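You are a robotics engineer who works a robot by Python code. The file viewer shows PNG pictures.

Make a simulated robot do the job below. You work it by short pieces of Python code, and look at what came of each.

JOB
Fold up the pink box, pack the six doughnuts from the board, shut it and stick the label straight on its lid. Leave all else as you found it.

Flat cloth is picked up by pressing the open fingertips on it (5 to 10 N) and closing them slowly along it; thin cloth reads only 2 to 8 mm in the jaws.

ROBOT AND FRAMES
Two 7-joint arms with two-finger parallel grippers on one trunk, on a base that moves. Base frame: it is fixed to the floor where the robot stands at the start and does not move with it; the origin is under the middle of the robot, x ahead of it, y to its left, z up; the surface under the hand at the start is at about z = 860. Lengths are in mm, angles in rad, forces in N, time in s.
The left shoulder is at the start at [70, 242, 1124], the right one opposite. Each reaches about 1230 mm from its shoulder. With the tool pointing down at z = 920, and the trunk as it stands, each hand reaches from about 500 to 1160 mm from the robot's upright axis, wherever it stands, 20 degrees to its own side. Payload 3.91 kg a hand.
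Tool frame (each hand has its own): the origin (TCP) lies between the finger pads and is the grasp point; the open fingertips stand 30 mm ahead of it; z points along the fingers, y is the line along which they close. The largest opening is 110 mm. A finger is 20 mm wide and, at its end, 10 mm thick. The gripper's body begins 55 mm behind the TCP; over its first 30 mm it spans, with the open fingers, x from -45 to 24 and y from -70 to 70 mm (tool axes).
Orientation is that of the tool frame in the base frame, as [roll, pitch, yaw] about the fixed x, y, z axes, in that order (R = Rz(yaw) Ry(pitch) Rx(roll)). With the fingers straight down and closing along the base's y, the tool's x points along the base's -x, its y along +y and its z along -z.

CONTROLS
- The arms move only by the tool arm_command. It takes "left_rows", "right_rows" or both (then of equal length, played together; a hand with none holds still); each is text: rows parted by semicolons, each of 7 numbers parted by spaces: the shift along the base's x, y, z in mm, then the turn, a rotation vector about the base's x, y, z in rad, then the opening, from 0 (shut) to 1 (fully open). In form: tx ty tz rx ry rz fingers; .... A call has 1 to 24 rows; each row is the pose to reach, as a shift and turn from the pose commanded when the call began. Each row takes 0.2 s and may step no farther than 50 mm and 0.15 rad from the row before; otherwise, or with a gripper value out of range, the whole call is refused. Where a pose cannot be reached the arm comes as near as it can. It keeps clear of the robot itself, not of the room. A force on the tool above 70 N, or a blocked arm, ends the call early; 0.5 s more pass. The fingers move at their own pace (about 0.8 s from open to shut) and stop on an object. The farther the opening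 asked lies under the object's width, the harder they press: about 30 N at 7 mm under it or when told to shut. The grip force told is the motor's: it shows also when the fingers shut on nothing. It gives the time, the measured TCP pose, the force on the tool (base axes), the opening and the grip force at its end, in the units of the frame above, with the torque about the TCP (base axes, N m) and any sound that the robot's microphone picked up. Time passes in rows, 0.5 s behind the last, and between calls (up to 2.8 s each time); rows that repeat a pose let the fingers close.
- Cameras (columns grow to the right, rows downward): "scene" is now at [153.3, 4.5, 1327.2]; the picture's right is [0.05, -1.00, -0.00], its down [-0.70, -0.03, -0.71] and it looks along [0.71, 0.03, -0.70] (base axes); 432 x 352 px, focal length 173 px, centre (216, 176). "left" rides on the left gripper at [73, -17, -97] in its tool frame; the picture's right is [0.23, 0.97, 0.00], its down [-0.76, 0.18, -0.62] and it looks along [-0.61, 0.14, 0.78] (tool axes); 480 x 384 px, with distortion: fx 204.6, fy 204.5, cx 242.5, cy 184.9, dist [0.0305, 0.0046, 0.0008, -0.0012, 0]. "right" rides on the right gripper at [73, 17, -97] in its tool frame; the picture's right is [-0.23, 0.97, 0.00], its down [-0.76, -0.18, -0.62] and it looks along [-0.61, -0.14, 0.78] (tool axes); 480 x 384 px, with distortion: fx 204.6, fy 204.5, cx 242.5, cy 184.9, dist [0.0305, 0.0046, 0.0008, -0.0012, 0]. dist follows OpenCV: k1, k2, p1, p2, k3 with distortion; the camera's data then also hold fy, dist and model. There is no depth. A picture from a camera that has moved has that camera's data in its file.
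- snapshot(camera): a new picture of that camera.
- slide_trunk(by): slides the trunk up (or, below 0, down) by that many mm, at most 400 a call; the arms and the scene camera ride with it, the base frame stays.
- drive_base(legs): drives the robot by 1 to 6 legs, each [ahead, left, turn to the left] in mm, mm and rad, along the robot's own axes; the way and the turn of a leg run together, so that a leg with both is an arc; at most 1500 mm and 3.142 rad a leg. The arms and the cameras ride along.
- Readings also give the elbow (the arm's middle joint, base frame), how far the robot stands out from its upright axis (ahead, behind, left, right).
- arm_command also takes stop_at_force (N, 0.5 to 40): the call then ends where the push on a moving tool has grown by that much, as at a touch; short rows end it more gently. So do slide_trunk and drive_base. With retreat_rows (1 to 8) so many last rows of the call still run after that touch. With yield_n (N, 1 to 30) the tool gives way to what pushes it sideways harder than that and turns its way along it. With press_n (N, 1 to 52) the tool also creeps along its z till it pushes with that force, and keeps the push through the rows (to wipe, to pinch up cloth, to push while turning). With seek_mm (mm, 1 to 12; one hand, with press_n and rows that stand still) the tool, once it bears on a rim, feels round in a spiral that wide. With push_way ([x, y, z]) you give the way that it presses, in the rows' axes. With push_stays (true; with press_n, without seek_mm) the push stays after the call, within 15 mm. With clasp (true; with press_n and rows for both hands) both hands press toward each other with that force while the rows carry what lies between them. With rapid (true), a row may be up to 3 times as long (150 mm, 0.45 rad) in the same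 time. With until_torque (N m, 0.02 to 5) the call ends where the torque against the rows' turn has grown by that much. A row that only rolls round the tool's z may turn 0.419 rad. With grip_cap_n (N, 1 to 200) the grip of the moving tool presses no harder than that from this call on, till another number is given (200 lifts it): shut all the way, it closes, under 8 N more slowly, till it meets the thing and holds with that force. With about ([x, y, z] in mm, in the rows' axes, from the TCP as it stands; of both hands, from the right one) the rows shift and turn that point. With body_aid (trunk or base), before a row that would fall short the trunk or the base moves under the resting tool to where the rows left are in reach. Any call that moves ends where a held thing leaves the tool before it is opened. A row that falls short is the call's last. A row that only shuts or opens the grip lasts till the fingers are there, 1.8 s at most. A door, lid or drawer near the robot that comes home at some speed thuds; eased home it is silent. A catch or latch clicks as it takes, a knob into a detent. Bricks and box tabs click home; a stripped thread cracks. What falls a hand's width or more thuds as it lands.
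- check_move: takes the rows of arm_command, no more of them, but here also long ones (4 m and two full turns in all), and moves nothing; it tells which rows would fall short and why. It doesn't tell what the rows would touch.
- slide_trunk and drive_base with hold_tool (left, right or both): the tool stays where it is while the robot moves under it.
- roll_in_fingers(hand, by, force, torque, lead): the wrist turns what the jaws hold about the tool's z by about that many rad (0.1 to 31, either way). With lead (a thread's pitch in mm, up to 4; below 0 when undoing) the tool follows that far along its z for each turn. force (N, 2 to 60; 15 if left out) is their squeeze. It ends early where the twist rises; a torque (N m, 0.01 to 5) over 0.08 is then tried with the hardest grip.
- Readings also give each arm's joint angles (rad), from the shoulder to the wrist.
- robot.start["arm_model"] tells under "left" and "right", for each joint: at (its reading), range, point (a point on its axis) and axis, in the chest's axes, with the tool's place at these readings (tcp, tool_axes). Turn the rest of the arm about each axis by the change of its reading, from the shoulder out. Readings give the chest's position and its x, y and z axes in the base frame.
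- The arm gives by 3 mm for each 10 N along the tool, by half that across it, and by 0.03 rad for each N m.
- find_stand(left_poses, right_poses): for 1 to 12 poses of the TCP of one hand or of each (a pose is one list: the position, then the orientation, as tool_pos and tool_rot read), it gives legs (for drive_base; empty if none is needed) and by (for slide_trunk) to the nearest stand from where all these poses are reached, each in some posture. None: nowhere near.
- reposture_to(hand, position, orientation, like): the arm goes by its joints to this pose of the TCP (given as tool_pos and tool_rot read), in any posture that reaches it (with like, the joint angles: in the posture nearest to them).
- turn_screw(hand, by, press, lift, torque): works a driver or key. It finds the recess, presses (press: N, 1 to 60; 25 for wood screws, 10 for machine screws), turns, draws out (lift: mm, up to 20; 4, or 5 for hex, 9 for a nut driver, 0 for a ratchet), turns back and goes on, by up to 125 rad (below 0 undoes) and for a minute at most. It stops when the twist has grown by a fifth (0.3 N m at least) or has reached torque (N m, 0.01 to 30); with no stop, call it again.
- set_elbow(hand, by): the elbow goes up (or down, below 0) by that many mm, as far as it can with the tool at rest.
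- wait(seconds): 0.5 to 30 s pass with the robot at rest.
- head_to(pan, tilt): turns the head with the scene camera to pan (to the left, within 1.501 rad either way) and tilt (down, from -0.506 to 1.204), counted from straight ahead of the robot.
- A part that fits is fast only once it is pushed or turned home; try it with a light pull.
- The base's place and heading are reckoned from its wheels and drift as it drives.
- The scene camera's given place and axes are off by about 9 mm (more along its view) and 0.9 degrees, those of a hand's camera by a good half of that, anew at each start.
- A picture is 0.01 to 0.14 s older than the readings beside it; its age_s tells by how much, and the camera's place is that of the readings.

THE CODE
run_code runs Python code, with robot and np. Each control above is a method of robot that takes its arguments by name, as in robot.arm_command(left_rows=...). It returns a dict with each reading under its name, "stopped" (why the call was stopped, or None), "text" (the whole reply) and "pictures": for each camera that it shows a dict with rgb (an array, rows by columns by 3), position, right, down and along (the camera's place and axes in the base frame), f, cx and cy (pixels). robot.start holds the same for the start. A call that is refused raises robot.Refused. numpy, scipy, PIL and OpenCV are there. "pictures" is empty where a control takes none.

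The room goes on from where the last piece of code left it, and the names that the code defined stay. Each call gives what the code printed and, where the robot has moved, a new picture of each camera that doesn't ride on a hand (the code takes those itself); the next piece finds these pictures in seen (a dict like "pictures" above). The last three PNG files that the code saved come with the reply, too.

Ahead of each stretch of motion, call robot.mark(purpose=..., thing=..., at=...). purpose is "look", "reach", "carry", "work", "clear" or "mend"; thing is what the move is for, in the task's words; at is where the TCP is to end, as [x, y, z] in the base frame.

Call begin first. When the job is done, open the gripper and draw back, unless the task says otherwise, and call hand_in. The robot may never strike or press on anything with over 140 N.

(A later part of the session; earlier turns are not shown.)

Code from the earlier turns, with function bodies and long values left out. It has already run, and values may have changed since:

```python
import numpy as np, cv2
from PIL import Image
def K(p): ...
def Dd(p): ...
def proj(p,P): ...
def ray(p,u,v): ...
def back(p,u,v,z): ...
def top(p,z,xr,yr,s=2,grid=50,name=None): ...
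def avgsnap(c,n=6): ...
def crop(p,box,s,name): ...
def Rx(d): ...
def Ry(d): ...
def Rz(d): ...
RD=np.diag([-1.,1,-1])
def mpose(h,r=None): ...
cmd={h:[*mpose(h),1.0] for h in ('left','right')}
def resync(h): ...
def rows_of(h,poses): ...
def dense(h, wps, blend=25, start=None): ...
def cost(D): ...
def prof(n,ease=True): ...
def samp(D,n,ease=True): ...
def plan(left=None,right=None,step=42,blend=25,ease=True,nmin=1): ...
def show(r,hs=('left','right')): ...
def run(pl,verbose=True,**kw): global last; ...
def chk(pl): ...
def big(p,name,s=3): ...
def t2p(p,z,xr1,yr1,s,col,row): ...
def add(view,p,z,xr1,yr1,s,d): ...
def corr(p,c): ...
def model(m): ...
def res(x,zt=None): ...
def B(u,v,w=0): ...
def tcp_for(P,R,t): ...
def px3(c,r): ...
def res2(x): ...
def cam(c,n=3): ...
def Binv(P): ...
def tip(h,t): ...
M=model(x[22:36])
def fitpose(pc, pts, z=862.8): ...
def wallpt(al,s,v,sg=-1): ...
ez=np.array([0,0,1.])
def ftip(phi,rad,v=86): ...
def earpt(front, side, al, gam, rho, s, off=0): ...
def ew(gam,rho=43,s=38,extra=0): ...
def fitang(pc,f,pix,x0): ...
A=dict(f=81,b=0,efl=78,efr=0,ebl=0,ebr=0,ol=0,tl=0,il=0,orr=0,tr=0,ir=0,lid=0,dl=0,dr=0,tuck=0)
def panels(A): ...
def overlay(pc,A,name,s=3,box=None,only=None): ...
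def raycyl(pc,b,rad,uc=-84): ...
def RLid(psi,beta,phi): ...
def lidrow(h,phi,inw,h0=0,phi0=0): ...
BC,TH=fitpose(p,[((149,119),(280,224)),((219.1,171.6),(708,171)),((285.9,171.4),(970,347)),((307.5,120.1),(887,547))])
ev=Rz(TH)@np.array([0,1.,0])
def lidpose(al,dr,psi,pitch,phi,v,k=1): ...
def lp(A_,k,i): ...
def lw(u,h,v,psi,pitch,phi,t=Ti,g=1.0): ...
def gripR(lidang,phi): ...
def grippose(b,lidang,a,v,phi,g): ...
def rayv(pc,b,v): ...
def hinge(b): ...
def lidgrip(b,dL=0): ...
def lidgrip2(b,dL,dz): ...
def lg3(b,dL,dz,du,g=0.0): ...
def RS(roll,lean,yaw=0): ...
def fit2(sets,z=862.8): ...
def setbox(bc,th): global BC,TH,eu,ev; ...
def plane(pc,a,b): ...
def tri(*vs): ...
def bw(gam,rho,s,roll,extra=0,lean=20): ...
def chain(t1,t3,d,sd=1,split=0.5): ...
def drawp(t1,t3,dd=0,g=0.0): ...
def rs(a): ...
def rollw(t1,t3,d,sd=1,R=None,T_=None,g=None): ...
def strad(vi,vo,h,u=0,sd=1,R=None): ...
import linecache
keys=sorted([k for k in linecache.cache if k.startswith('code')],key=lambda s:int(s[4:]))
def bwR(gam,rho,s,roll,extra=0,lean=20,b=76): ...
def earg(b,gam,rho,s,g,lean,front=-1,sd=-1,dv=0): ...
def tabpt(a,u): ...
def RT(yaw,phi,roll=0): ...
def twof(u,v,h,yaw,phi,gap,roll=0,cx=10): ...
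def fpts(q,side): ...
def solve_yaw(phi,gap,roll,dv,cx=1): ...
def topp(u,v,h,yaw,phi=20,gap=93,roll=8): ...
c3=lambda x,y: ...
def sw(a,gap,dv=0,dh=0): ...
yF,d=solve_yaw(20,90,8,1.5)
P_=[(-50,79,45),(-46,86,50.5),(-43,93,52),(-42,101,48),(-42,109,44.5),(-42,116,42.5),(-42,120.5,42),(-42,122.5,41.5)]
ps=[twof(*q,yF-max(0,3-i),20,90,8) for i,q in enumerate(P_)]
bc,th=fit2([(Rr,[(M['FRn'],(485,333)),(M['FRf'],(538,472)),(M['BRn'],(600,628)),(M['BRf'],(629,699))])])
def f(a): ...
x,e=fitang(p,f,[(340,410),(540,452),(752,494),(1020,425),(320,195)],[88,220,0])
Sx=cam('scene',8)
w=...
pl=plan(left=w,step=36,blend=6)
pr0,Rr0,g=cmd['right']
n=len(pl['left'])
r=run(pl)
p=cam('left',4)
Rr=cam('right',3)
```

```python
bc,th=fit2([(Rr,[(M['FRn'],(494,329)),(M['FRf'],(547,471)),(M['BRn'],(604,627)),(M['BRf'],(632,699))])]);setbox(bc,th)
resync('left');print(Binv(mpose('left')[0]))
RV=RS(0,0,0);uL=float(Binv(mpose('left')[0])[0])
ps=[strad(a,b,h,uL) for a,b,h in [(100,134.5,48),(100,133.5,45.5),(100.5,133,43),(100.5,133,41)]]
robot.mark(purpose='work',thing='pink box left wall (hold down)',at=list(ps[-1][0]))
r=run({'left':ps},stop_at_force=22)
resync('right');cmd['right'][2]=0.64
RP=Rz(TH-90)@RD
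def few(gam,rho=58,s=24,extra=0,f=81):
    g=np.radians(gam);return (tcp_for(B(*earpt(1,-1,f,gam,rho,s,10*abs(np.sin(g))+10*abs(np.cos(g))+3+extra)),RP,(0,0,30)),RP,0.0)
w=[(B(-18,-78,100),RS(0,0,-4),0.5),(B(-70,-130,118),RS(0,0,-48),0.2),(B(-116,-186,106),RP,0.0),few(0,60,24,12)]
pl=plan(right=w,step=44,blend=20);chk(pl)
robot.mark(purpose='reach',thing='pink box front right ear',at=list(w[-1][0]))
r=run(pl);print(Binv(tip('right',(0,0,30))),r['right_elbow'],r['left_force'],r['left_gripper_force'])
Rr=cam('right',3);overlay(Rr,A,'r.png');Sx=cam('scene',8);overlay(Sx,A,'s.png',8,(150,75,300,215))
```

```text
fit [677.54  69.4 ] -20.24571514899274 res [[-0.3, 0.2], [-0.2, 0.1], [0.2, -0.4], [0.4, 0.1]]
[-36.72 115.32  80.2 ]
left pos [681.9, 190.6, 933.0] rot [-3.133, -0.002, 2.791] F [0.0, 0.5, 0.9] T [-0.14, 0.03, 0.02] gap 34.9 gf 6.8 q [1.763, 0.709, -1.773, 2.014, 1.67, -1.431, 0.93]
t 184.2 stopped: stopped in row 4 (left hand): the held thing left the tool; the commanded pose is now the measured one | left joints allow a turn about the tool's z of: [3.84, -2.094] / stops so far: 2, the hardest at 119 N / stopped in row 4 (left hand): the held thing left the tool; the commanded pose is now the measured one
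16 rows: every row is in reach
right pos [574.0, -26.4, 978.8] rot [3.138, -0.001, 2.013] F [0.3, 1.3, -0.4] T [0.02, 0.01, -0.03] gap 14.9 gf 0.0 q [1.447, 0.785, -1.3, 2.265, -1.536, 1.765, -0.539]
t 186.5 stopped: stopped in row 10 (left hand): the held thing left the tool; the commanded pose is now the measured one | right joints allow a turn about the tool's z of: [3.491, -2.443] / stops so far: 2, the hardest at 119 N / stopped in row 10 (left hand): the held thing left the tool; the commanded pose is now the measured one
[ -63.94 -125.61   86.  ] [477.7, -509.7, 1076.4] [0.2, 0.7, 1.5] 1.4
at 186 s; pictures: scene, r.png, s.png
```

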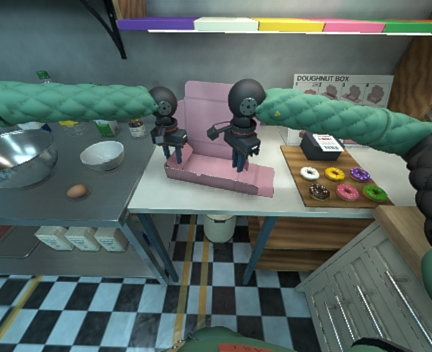

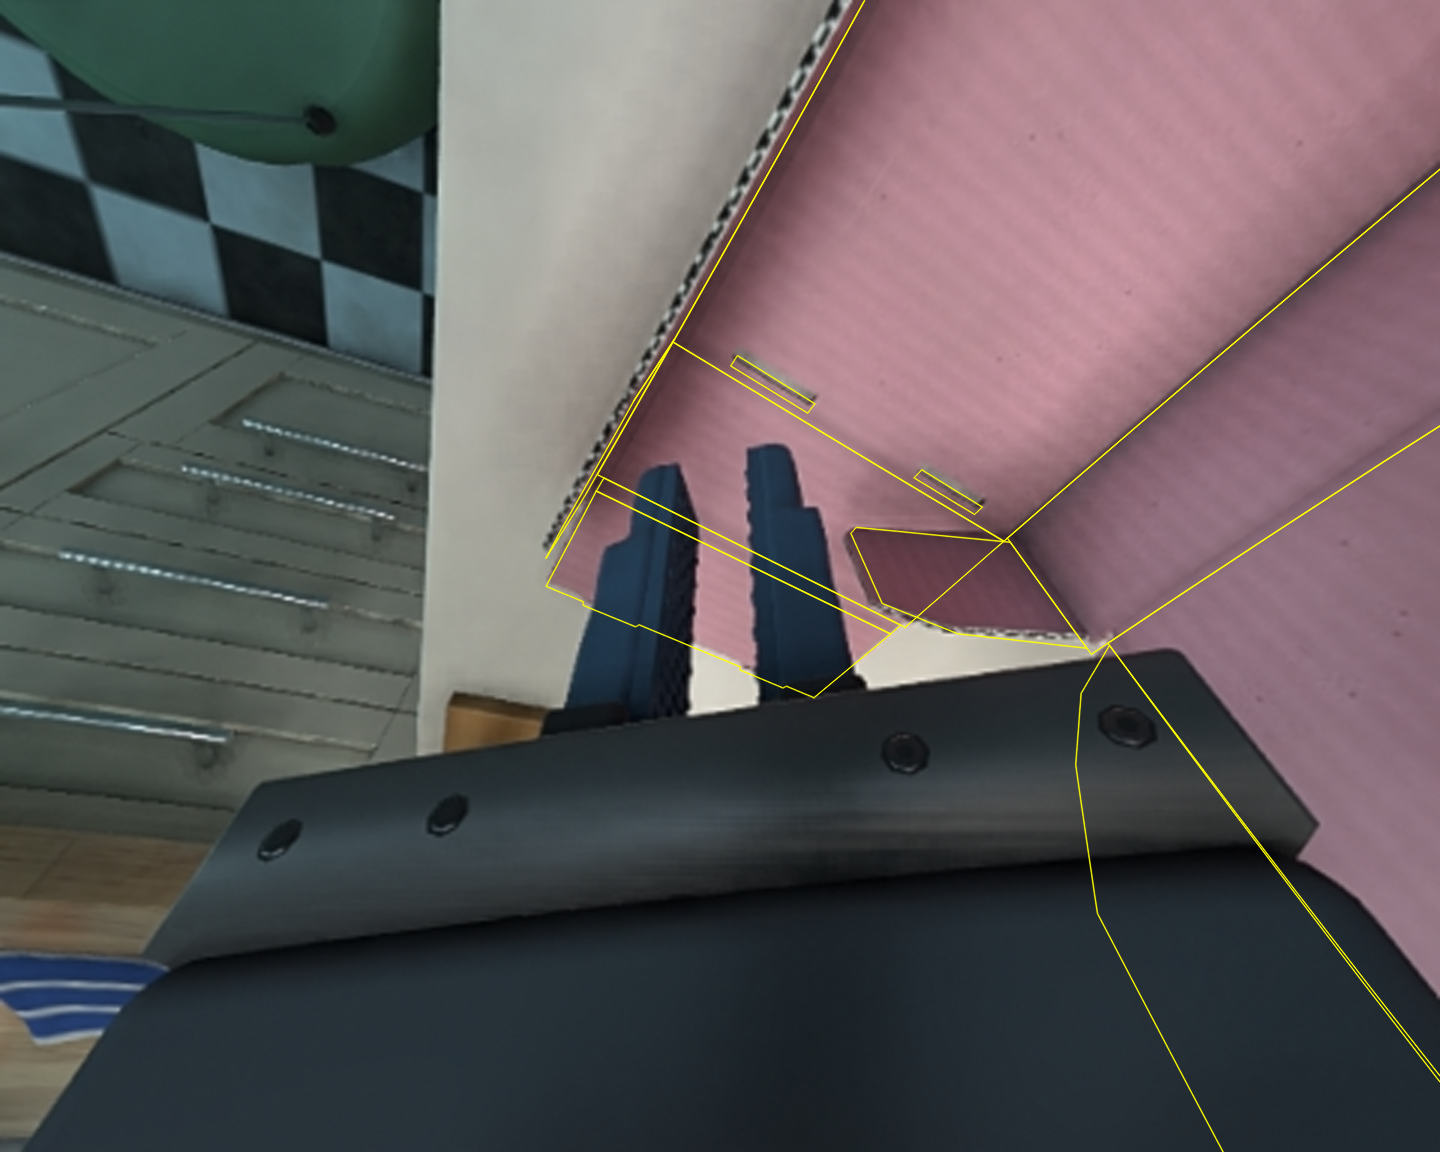

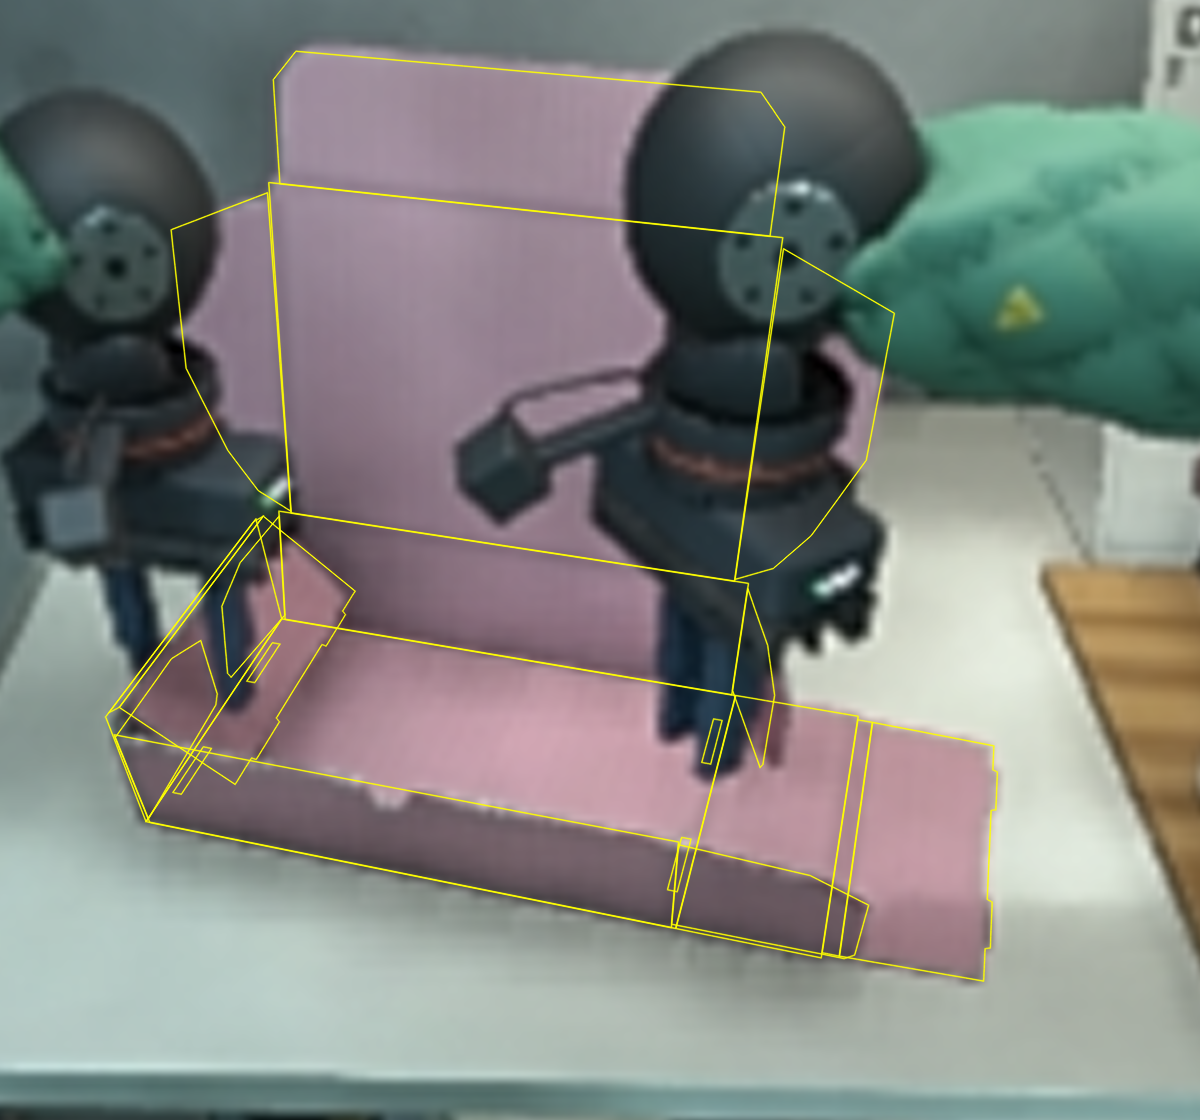

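```python
resync('left');resync('right');cmd['right'][2]=0.13;cmd['left'][2]=0.31
print(Binv(mpose('left')[0]))
w=[(B(-116,-186,106),RP,0.0),few(0,60,24,12)]
pl=plan(right=w,step=42,blend=20);n=len(pl['right']);print(n)
L=np.array([(100,133,38),(103,132,34),(107,131.5,31),(111,131,29),(114,130.5,27),(116,130,25),(117,129.5,23)])
ts=np.linspace(0,len(L)-1,n)
pl['left']=[strad(*[np.interp(t,np.arange(len(L)),L[:,k]) for k in range(3)],uL) for t in ts]
robot.mark(purpose='reach',thing='pink box front right ear',at=list(w[-1][0]))
r=run(pl);print(Binv(tip('right',(0,0,30))),r['right_elbow'],Binv(mpose('left')[0]))
A.update(ol=88,tl=70,il=100)
Rr=cam('right',3);overlay(Rr,A,'r.png');p=cam('left',3);overlay(p,A,'l.png');Sx=cam('scene',8);overlay(Sx,A,'s.png',8,(150,75,300,215))
```

```text
[-37.63 115.19  70.3 ]
9
right pos [506.0, -67.0, 913.5] rot [3.14, 0.003, 1.217] F [0.4, -0.2, 0.0] T [-0.02, 0.01, 0.01] gap 0.4 gf 22.4 q [1.344, 0.909, -1.353, 2.423, -1.641, 1.703, 0.279]
left pos [686.1, 198.4, 926.7] rot [-3.131, 0.0, 2.79] F [-3.8, 0.7, 26.1] T [-0.39, 0.19, 0.03] gap 17.6 gf 21.4 q [1.745, 0.719, -1.777, 2.004, 1.656, -1.424, 0.909]
t 188.7 stopped: None | left joints allow a turn about the tool's z of: [3.84, -2.094] / right joints allow a turn about the tool's z of: [2.618, -3.142] / stops so far: 2, the hardest at 119 N
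[-113.7  -187.43   20.7 ] [422.3, -557.7, 1044.8] [-36.61 123.99  63.9 ]
at 190 s; pictures: scene, r.png, l.png, s.png
```

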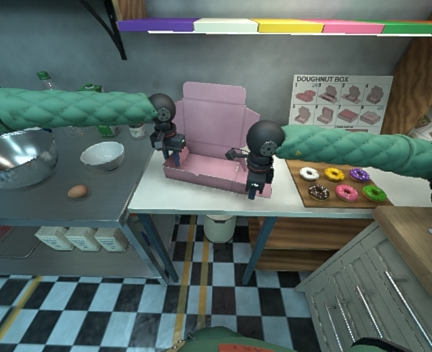

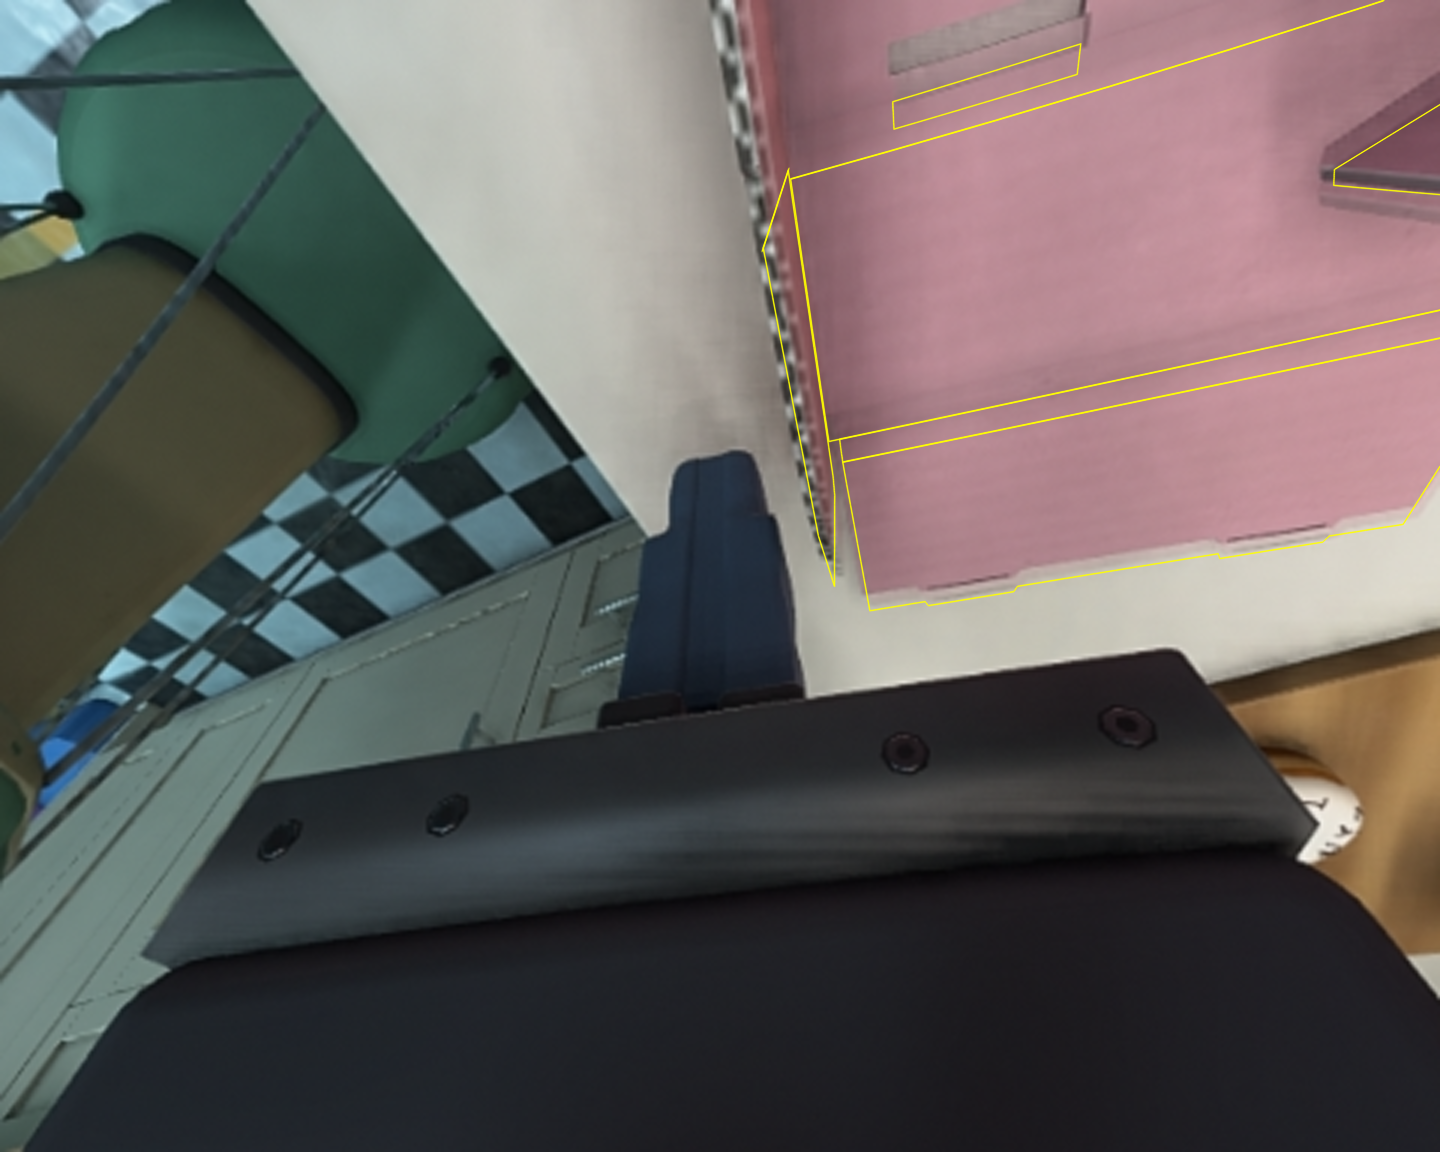

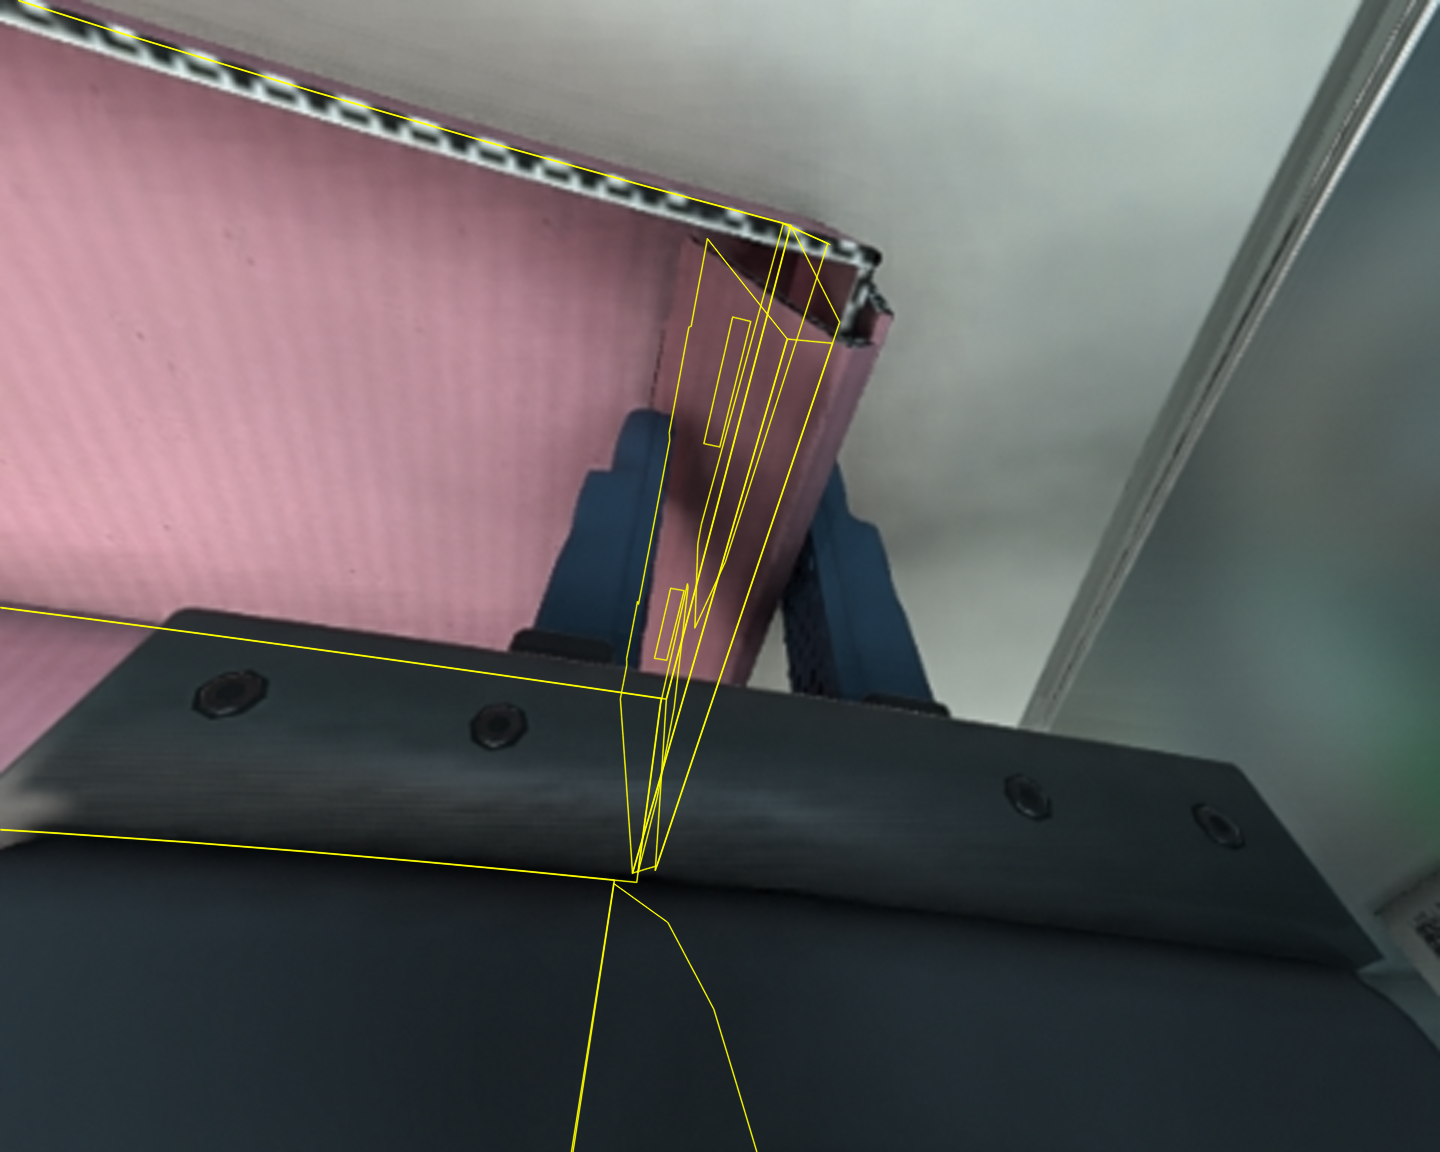

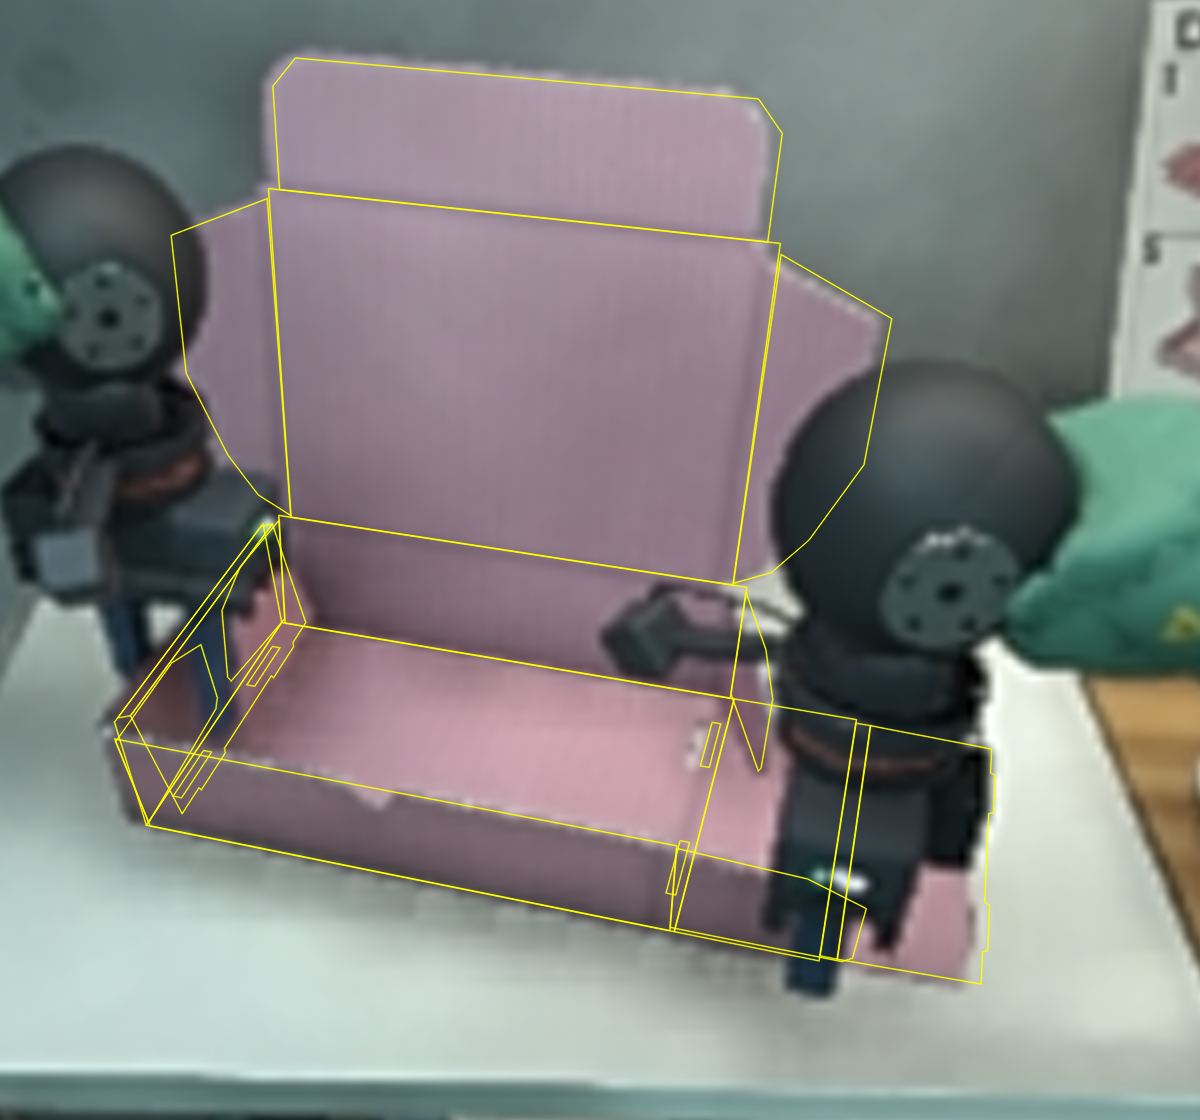

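```python
r=robot.wait(seconds=0.5);last=r;show(r)
Rr=cam('right',3);Image.fromarray(cv2.resize(Rr['rgb'],None,fx=3,fy=3,interpolation=cv2.INTER_CUBIC)).save('r.png')
p=cam('left',3);Image.fromarray(cv2.resize(p['rgb'],None,fx=3,fy=3,interpolation=cv2.INTER_CUBIC)).save('l.png');print(Binv(mpose('left')[0]),Binv(cmd['left'][0]),cmd['left'][2]*110)
```

```text
left pos [687.2, 198.0, 917.6] rot [-3.135, 0.0, 2.79] F [-0.7, 0.8, 0.1] T [0.01, -0.01, 0.01] gap 11.4 gf 9.5 q [1.738, 0.719, -1.784, 2.011, 1.639, -1.417, 0.918]
right pos [506.3, -66.7, 913.8] rot [3.14, 0.003, 1.217] F [0.1, -0.3, -0.1] T [0.01, -0.01, 0.01] gap 0.4 gf 22.1 q [1.346, 0.909, -1.351, 2.428, -1.641, 1.705, 0.284]
t 190.0 stopped: None | stops so far: 2, the hardest at 119 N
[-35.44 124.    54.8 ] [-36.72 123.25  53.  ] 12.5
at 191 s; pictures: scene, r.png, l.png
```

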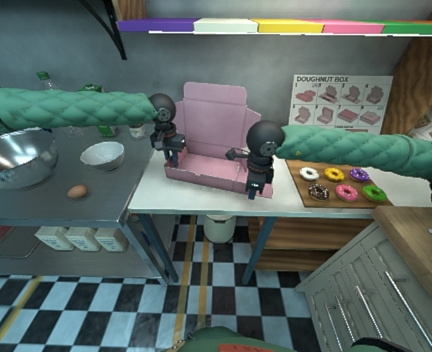

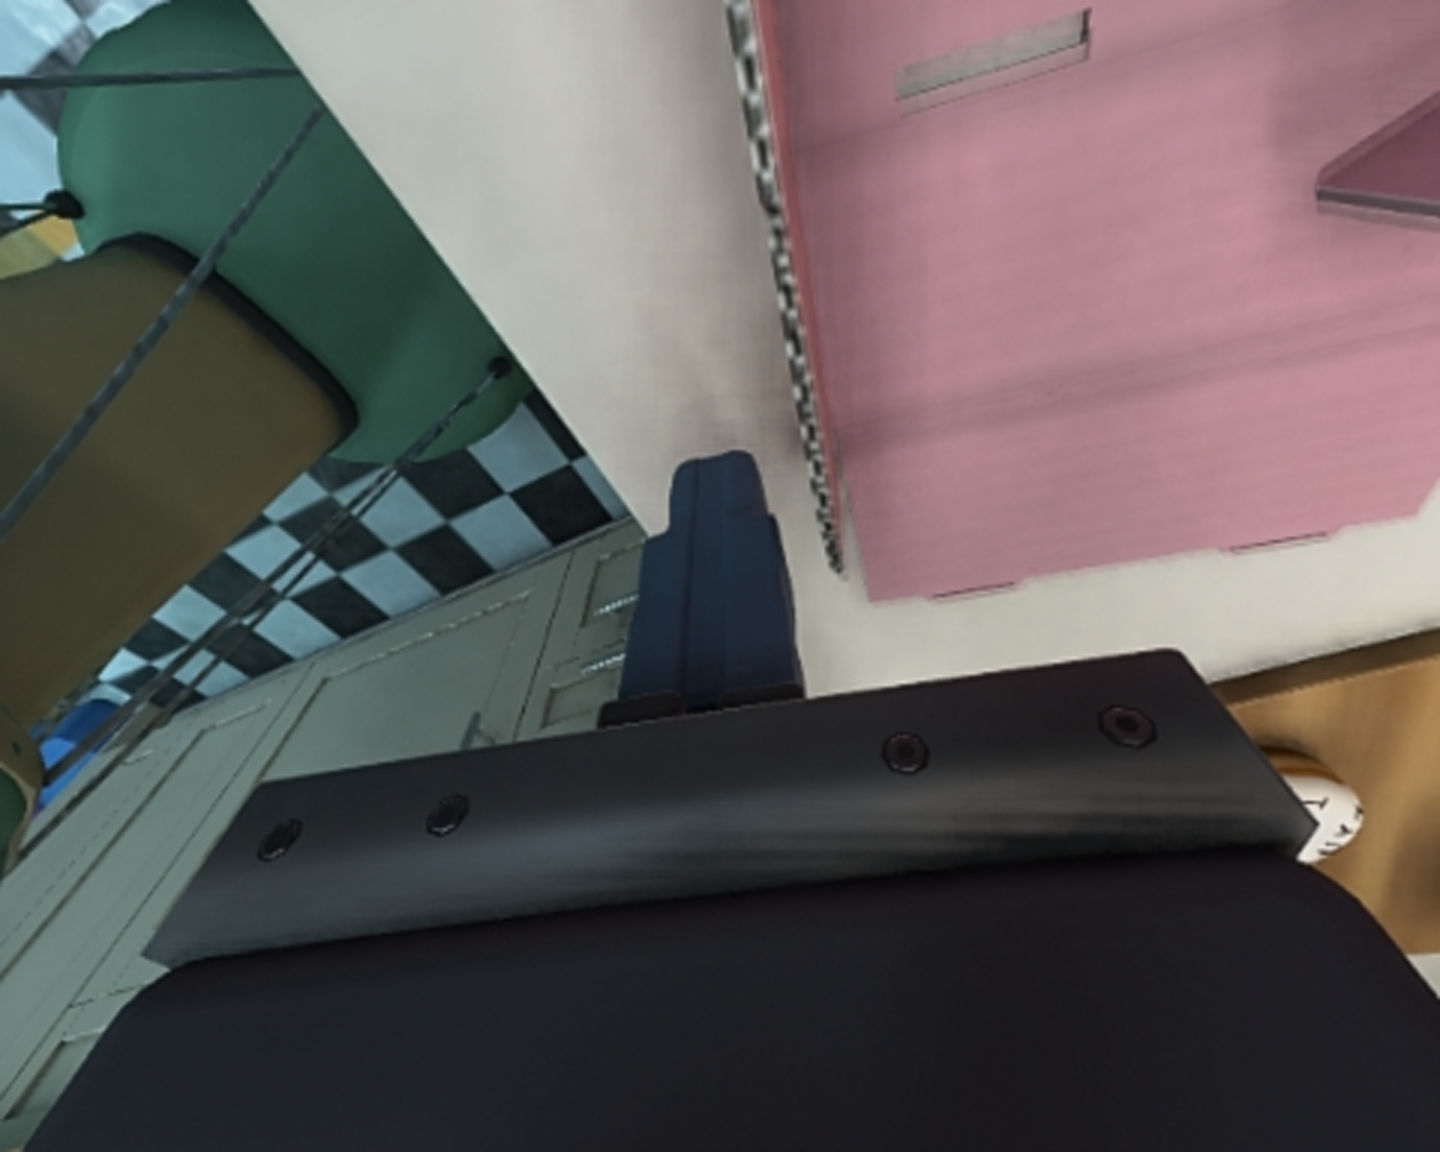

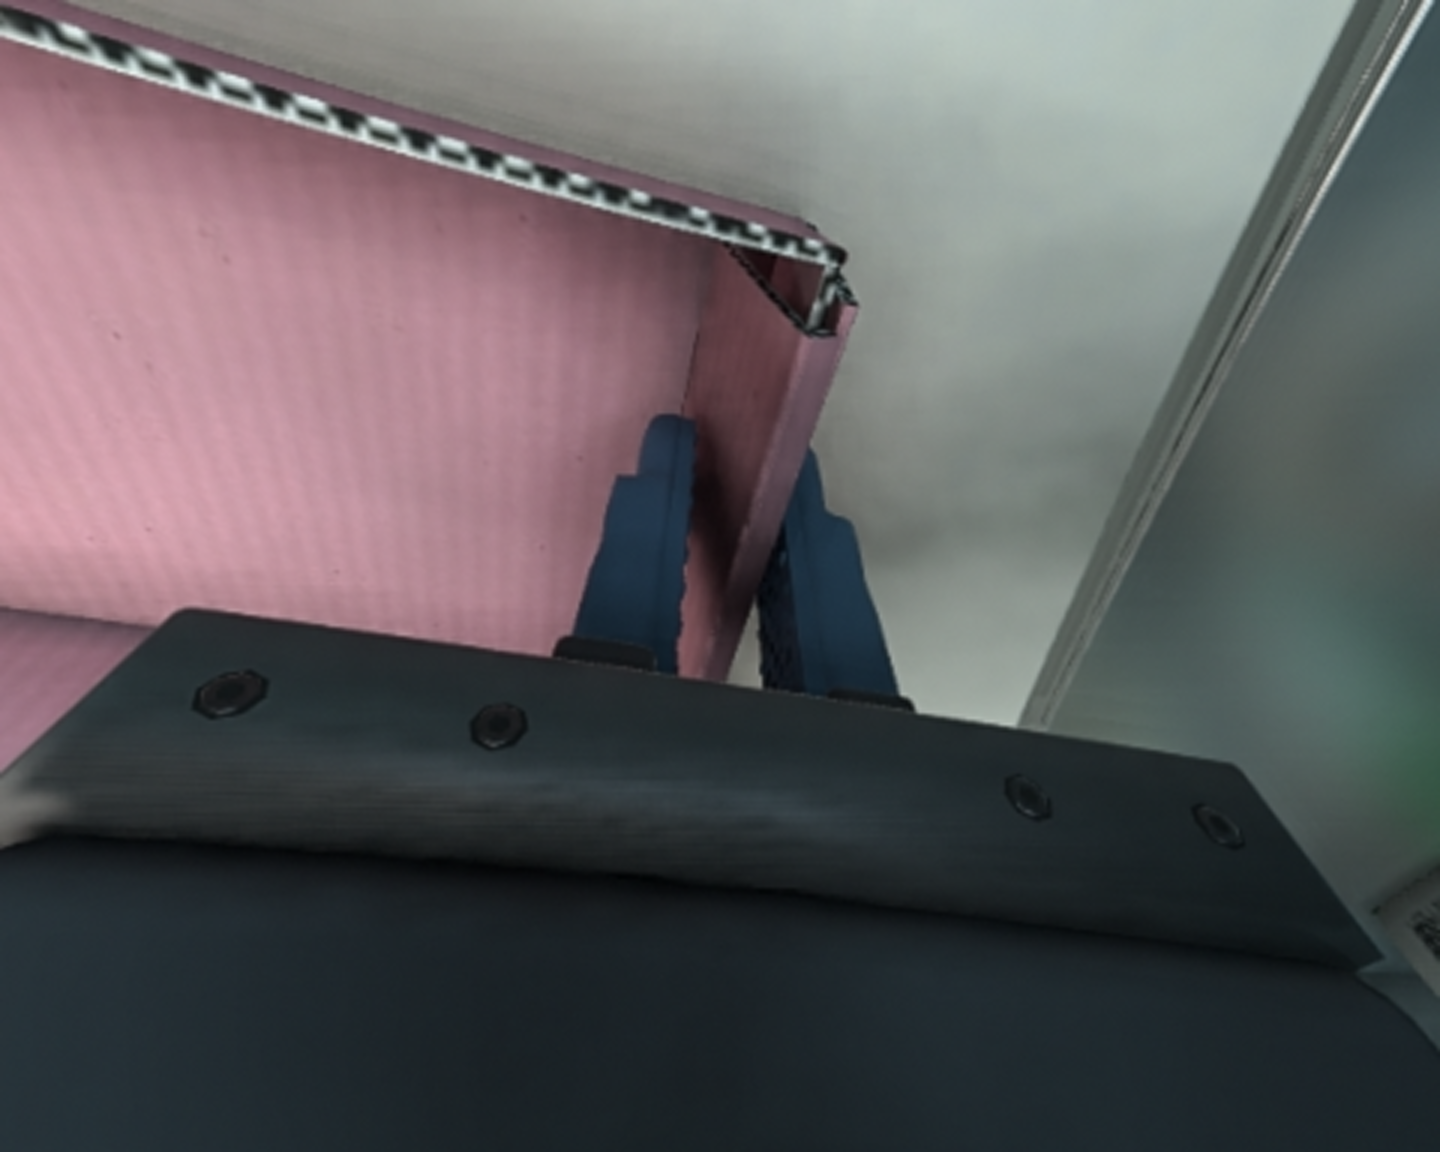

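```python
pL=cmd['left'][0].copy()
ps=[(pL+ev*0.8,RV,0.0),(pL+ev*0.8,RV,0.0),(pL+ev*0.8-ez*3,RV,0.0),(pL+ev*0.8-ez*5.5,RV,0.0)]
robot.mark(purpose='work',thing='pink box left wall (hold)',at=list(ps[-1][0]))
r=run({'left':ps})
w=[few(g,58,24,0,82) for g in (0,15,30,45,60,75,90,105,120,135,148,158,165)]
for q in w[::3]: print(Binv(q[0]).round(1))
pl=plan(right=w,step=24,blend=5);pl['right'].append(pl['right'][-1]);chk(pl)
robot.mark(purpose='work',thing='pink box front right ear (fold in)',at=list(w[-1][0]))
r=run(pl);print(Binv(tip('right',(0,0,30))),r['right_elbow'],r['left_force'],r['left_finger_gap'])
A.update(ol=89,tl=75,il=105,efr=160)
Rr=cam('right',3);overlay(Rr,A,'r.png');p=cam('left',3);overlay(p,A,'l.png');Sx=cam('scene',8);overlay(Sx,A,'s.png',8,(150,75,300,215))
```

```text
left pos [686.2, 199.1, 916.1] rot [3.14, -0.002, 2.792] F [2.2, 2.2, 14.0] T [0.06, -0.21, 0.01] gap 8.5 gf 24.7 q [1.738, 0.716, -1.785, 2.007, 1.634, -1.424, 0.92]
t 192.4 stopped: None | left joints allow a turn about the tool's z of: [3.84, -2.094] / stops so far: 2, the hardest at 119 N
[-100.2 -184.    52. ]
[ -58.7 -179.1   57.8]
[ -29.9 -139.    61.8]
[-34.7 -97.1  61.2]
[-57.9 -73.9  57.9]
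10 rows: every row is in reach
right pos [596.2, 18.8, 918.8] rot [3.14, 0.003, 1.217] F [0.9, 0.3, 1.1] T [0.04, 0.01, -0.04] gap 0.4 gf 22.6 q [1.389, 0.689, -1.375, 2.189, -1.649, 1.719, 0.265]
t 195.2 stopped: None | right joints allow a turn about the tool's z of: [2.793, -3.142] / stops so far: 2, the hardest at 119 N
[-58.76 -75.71  26.  ] [506.5, -469.2, 1046.6] [1.4, -0.2, 14.7] 8.5
at 195 s; pictures: scene, r.png, l.png, s.png
```

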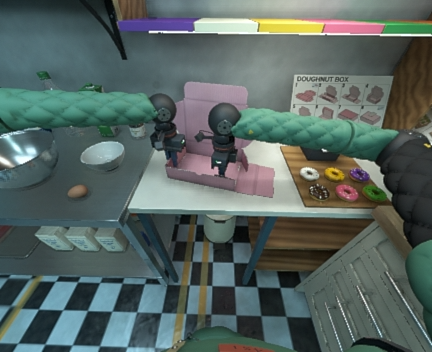

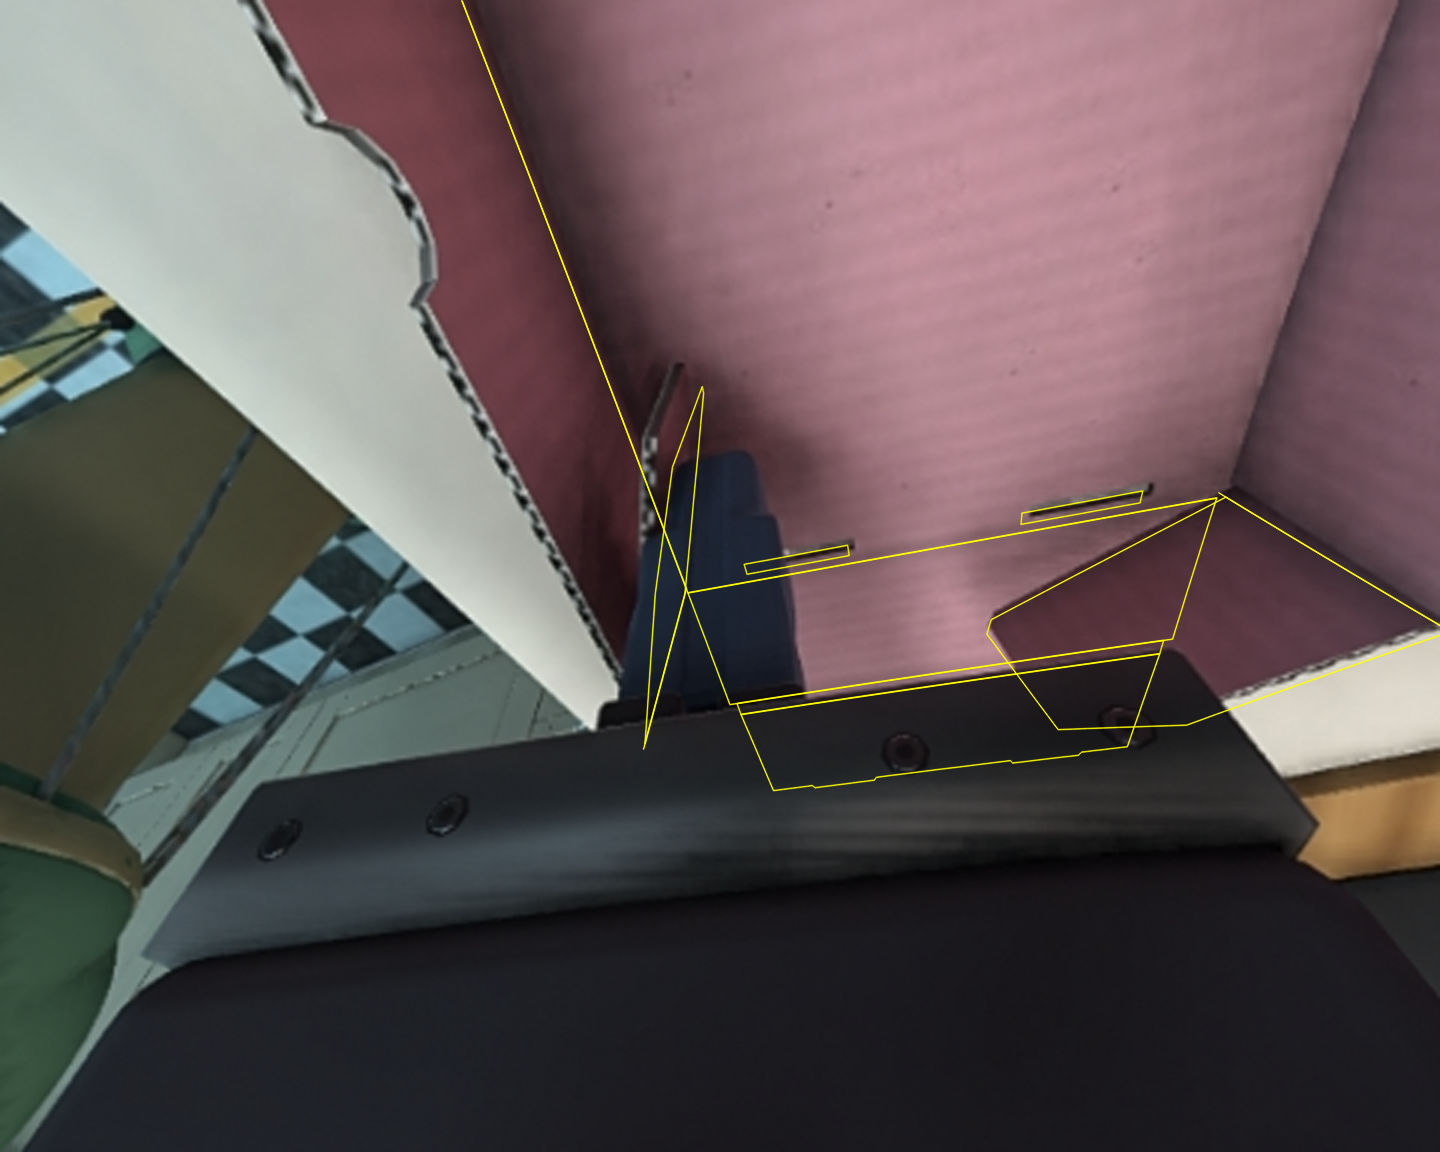

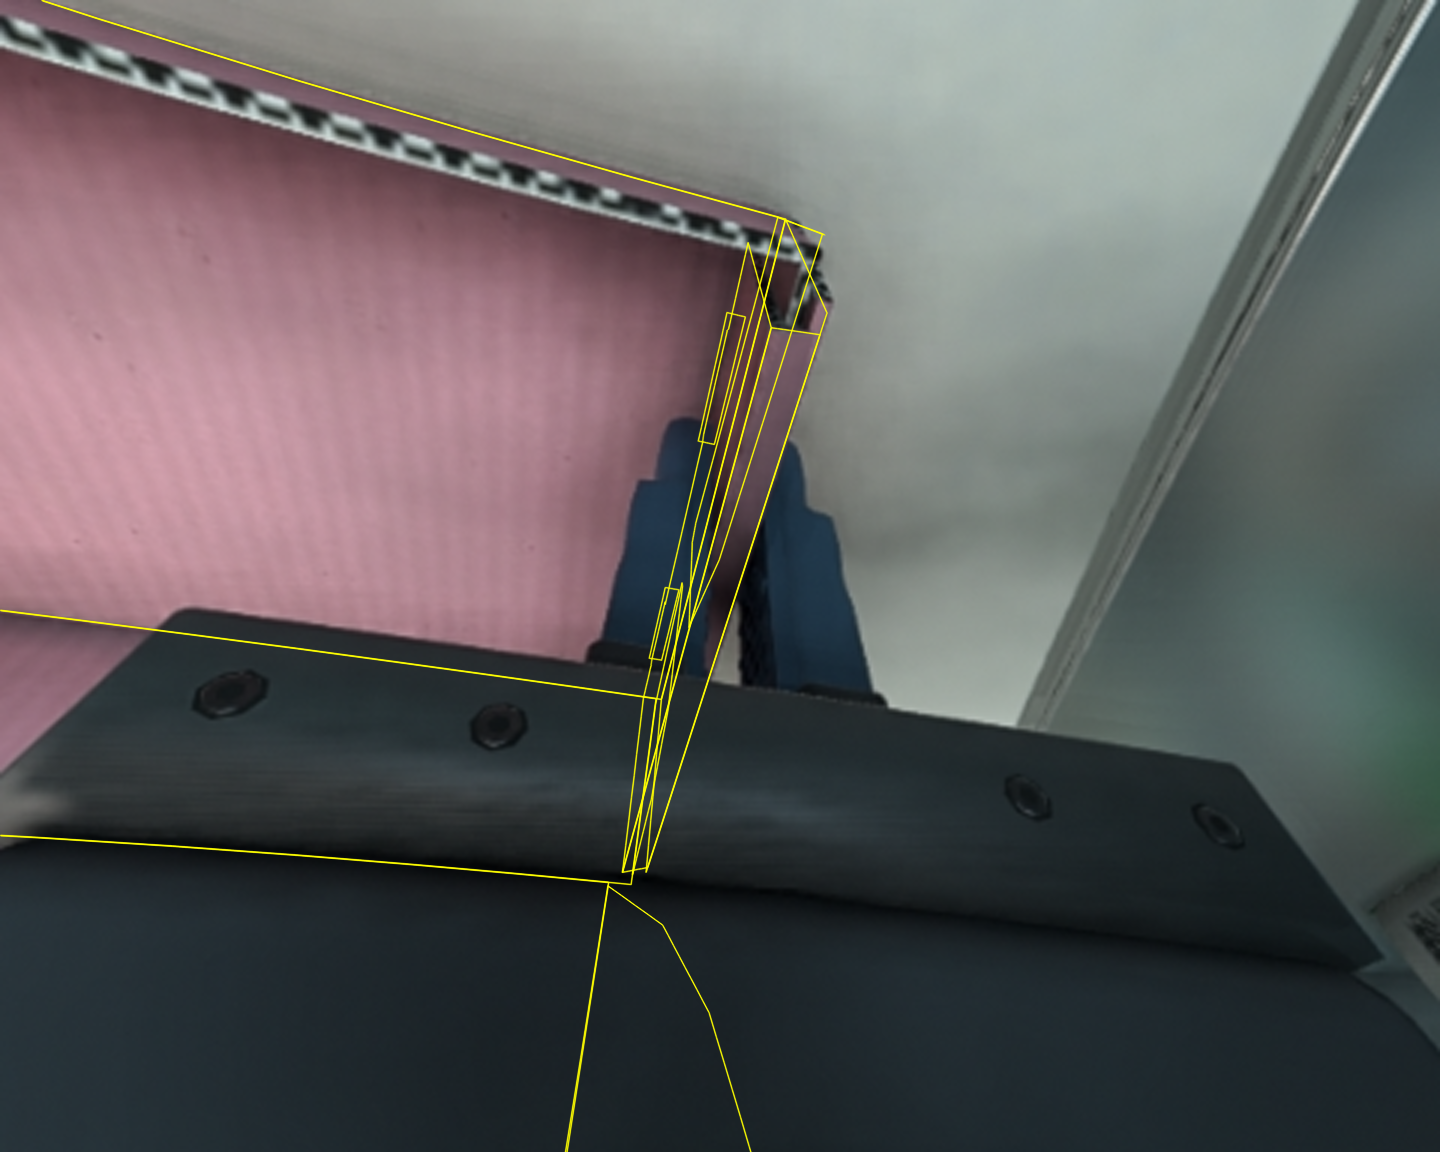

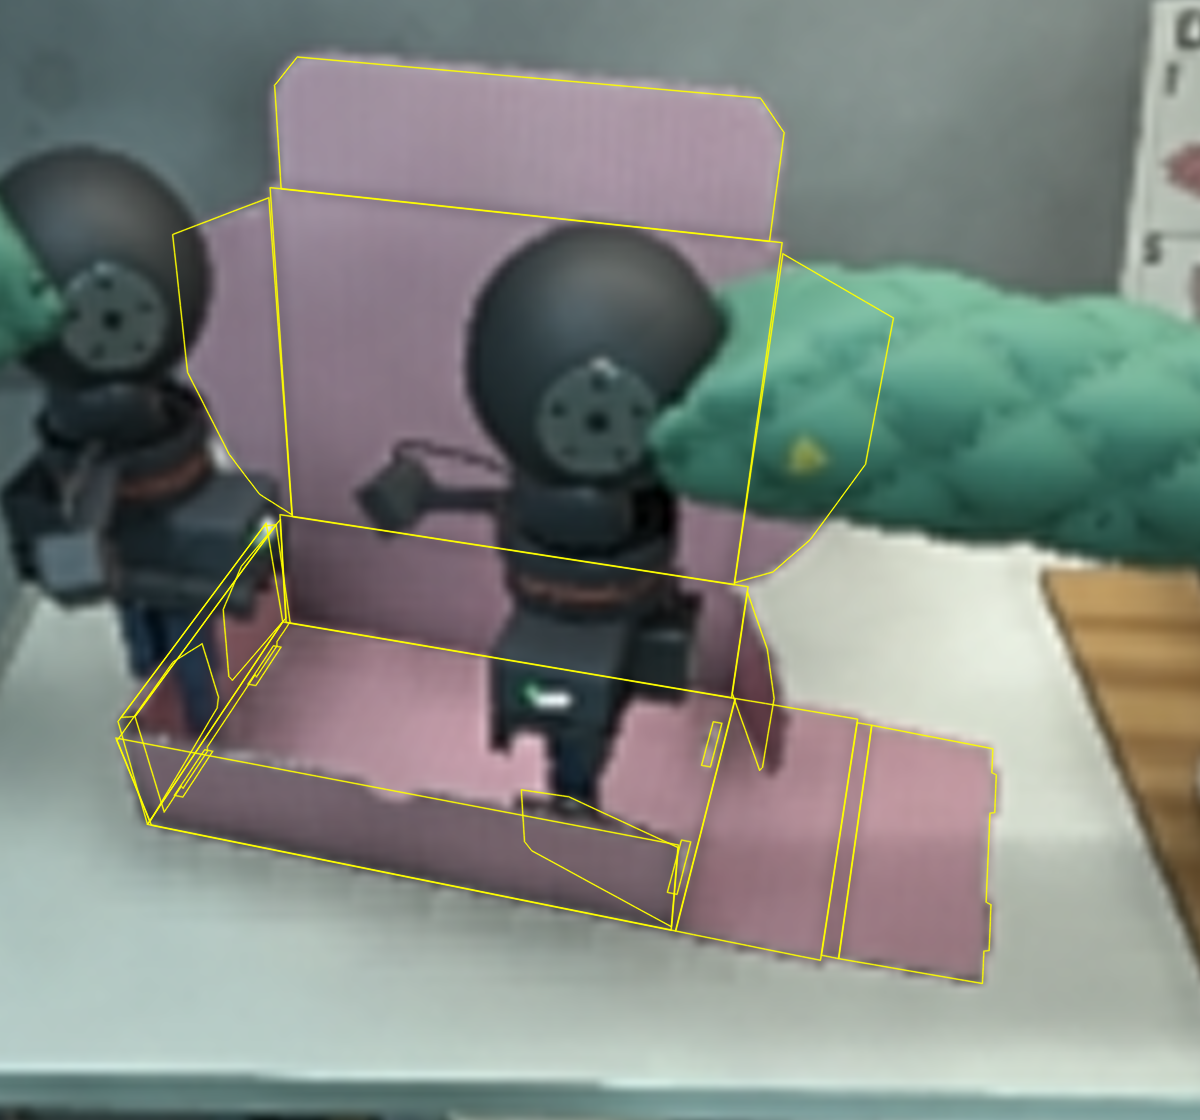

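```python
setbox(B(1.5,1.5,0),TH)
def ears2(pf,pb,h):
    pf=np.array(pf,float);pb=np.array(pb,float);d=pb-pf;yaw=np.degrees(np.arctan2(d[1],d[0]));m=(pf+pb)/2
    return (B(m[0],m[1],h+30),Rz(TH+yaw-90)@RD,(np.linalg.norm(d)-10)/110)
w=[few(140,58,36,0,85),(B(-32,-104,98),RP,0.05),(B(-12,-124,108),Rz(-5)@RP,0.4),ears2((-36,-131),(40,-145),73)]
pl=plan(right=w,step=24,blend=6);chk(pl)
robot.mark(purpose='reach',thing='pink box right ears (hold both long walls upright)',at=list(w[-1][0]))
r=run(pl);print(Binv(tip('right',(0,0,30))),r['right_elbow'],r['left_force'],r['left_finger_gap'])
A.update(efr=85,f=85,b=83,ebr=70)
Rr=cam('right',3);overlay(Rr,A,'r.png');Sx=cam('scene',8);overlay(Sx,A,'s.png',8,(150,75,300,215))
```

```text
7 rows: every row is in reach
right pos [632.1, -60.7, 966.4] rot [-3.141, 0.007, 1.035] F [1.5, -0.2, -1.3] T [0.05, -0.03, -0.04] gap 67.6 gf 0.0 q [1.428, 0.824, -1.311, 2.15, -1.574, 1.758, 0.283]
t 197.2 stopped: None | right joints allow a turn about the tool's z of: [2.618, -3.142] / stops so far: 2, the hardest at 119 N
[   0.83 -139.49   73.6 ] [461.3, -525.5, 1071.6] [0.9, 1.6, 14.0] 8.5
at 197 s; pictures: scene, r.png, s.png
```

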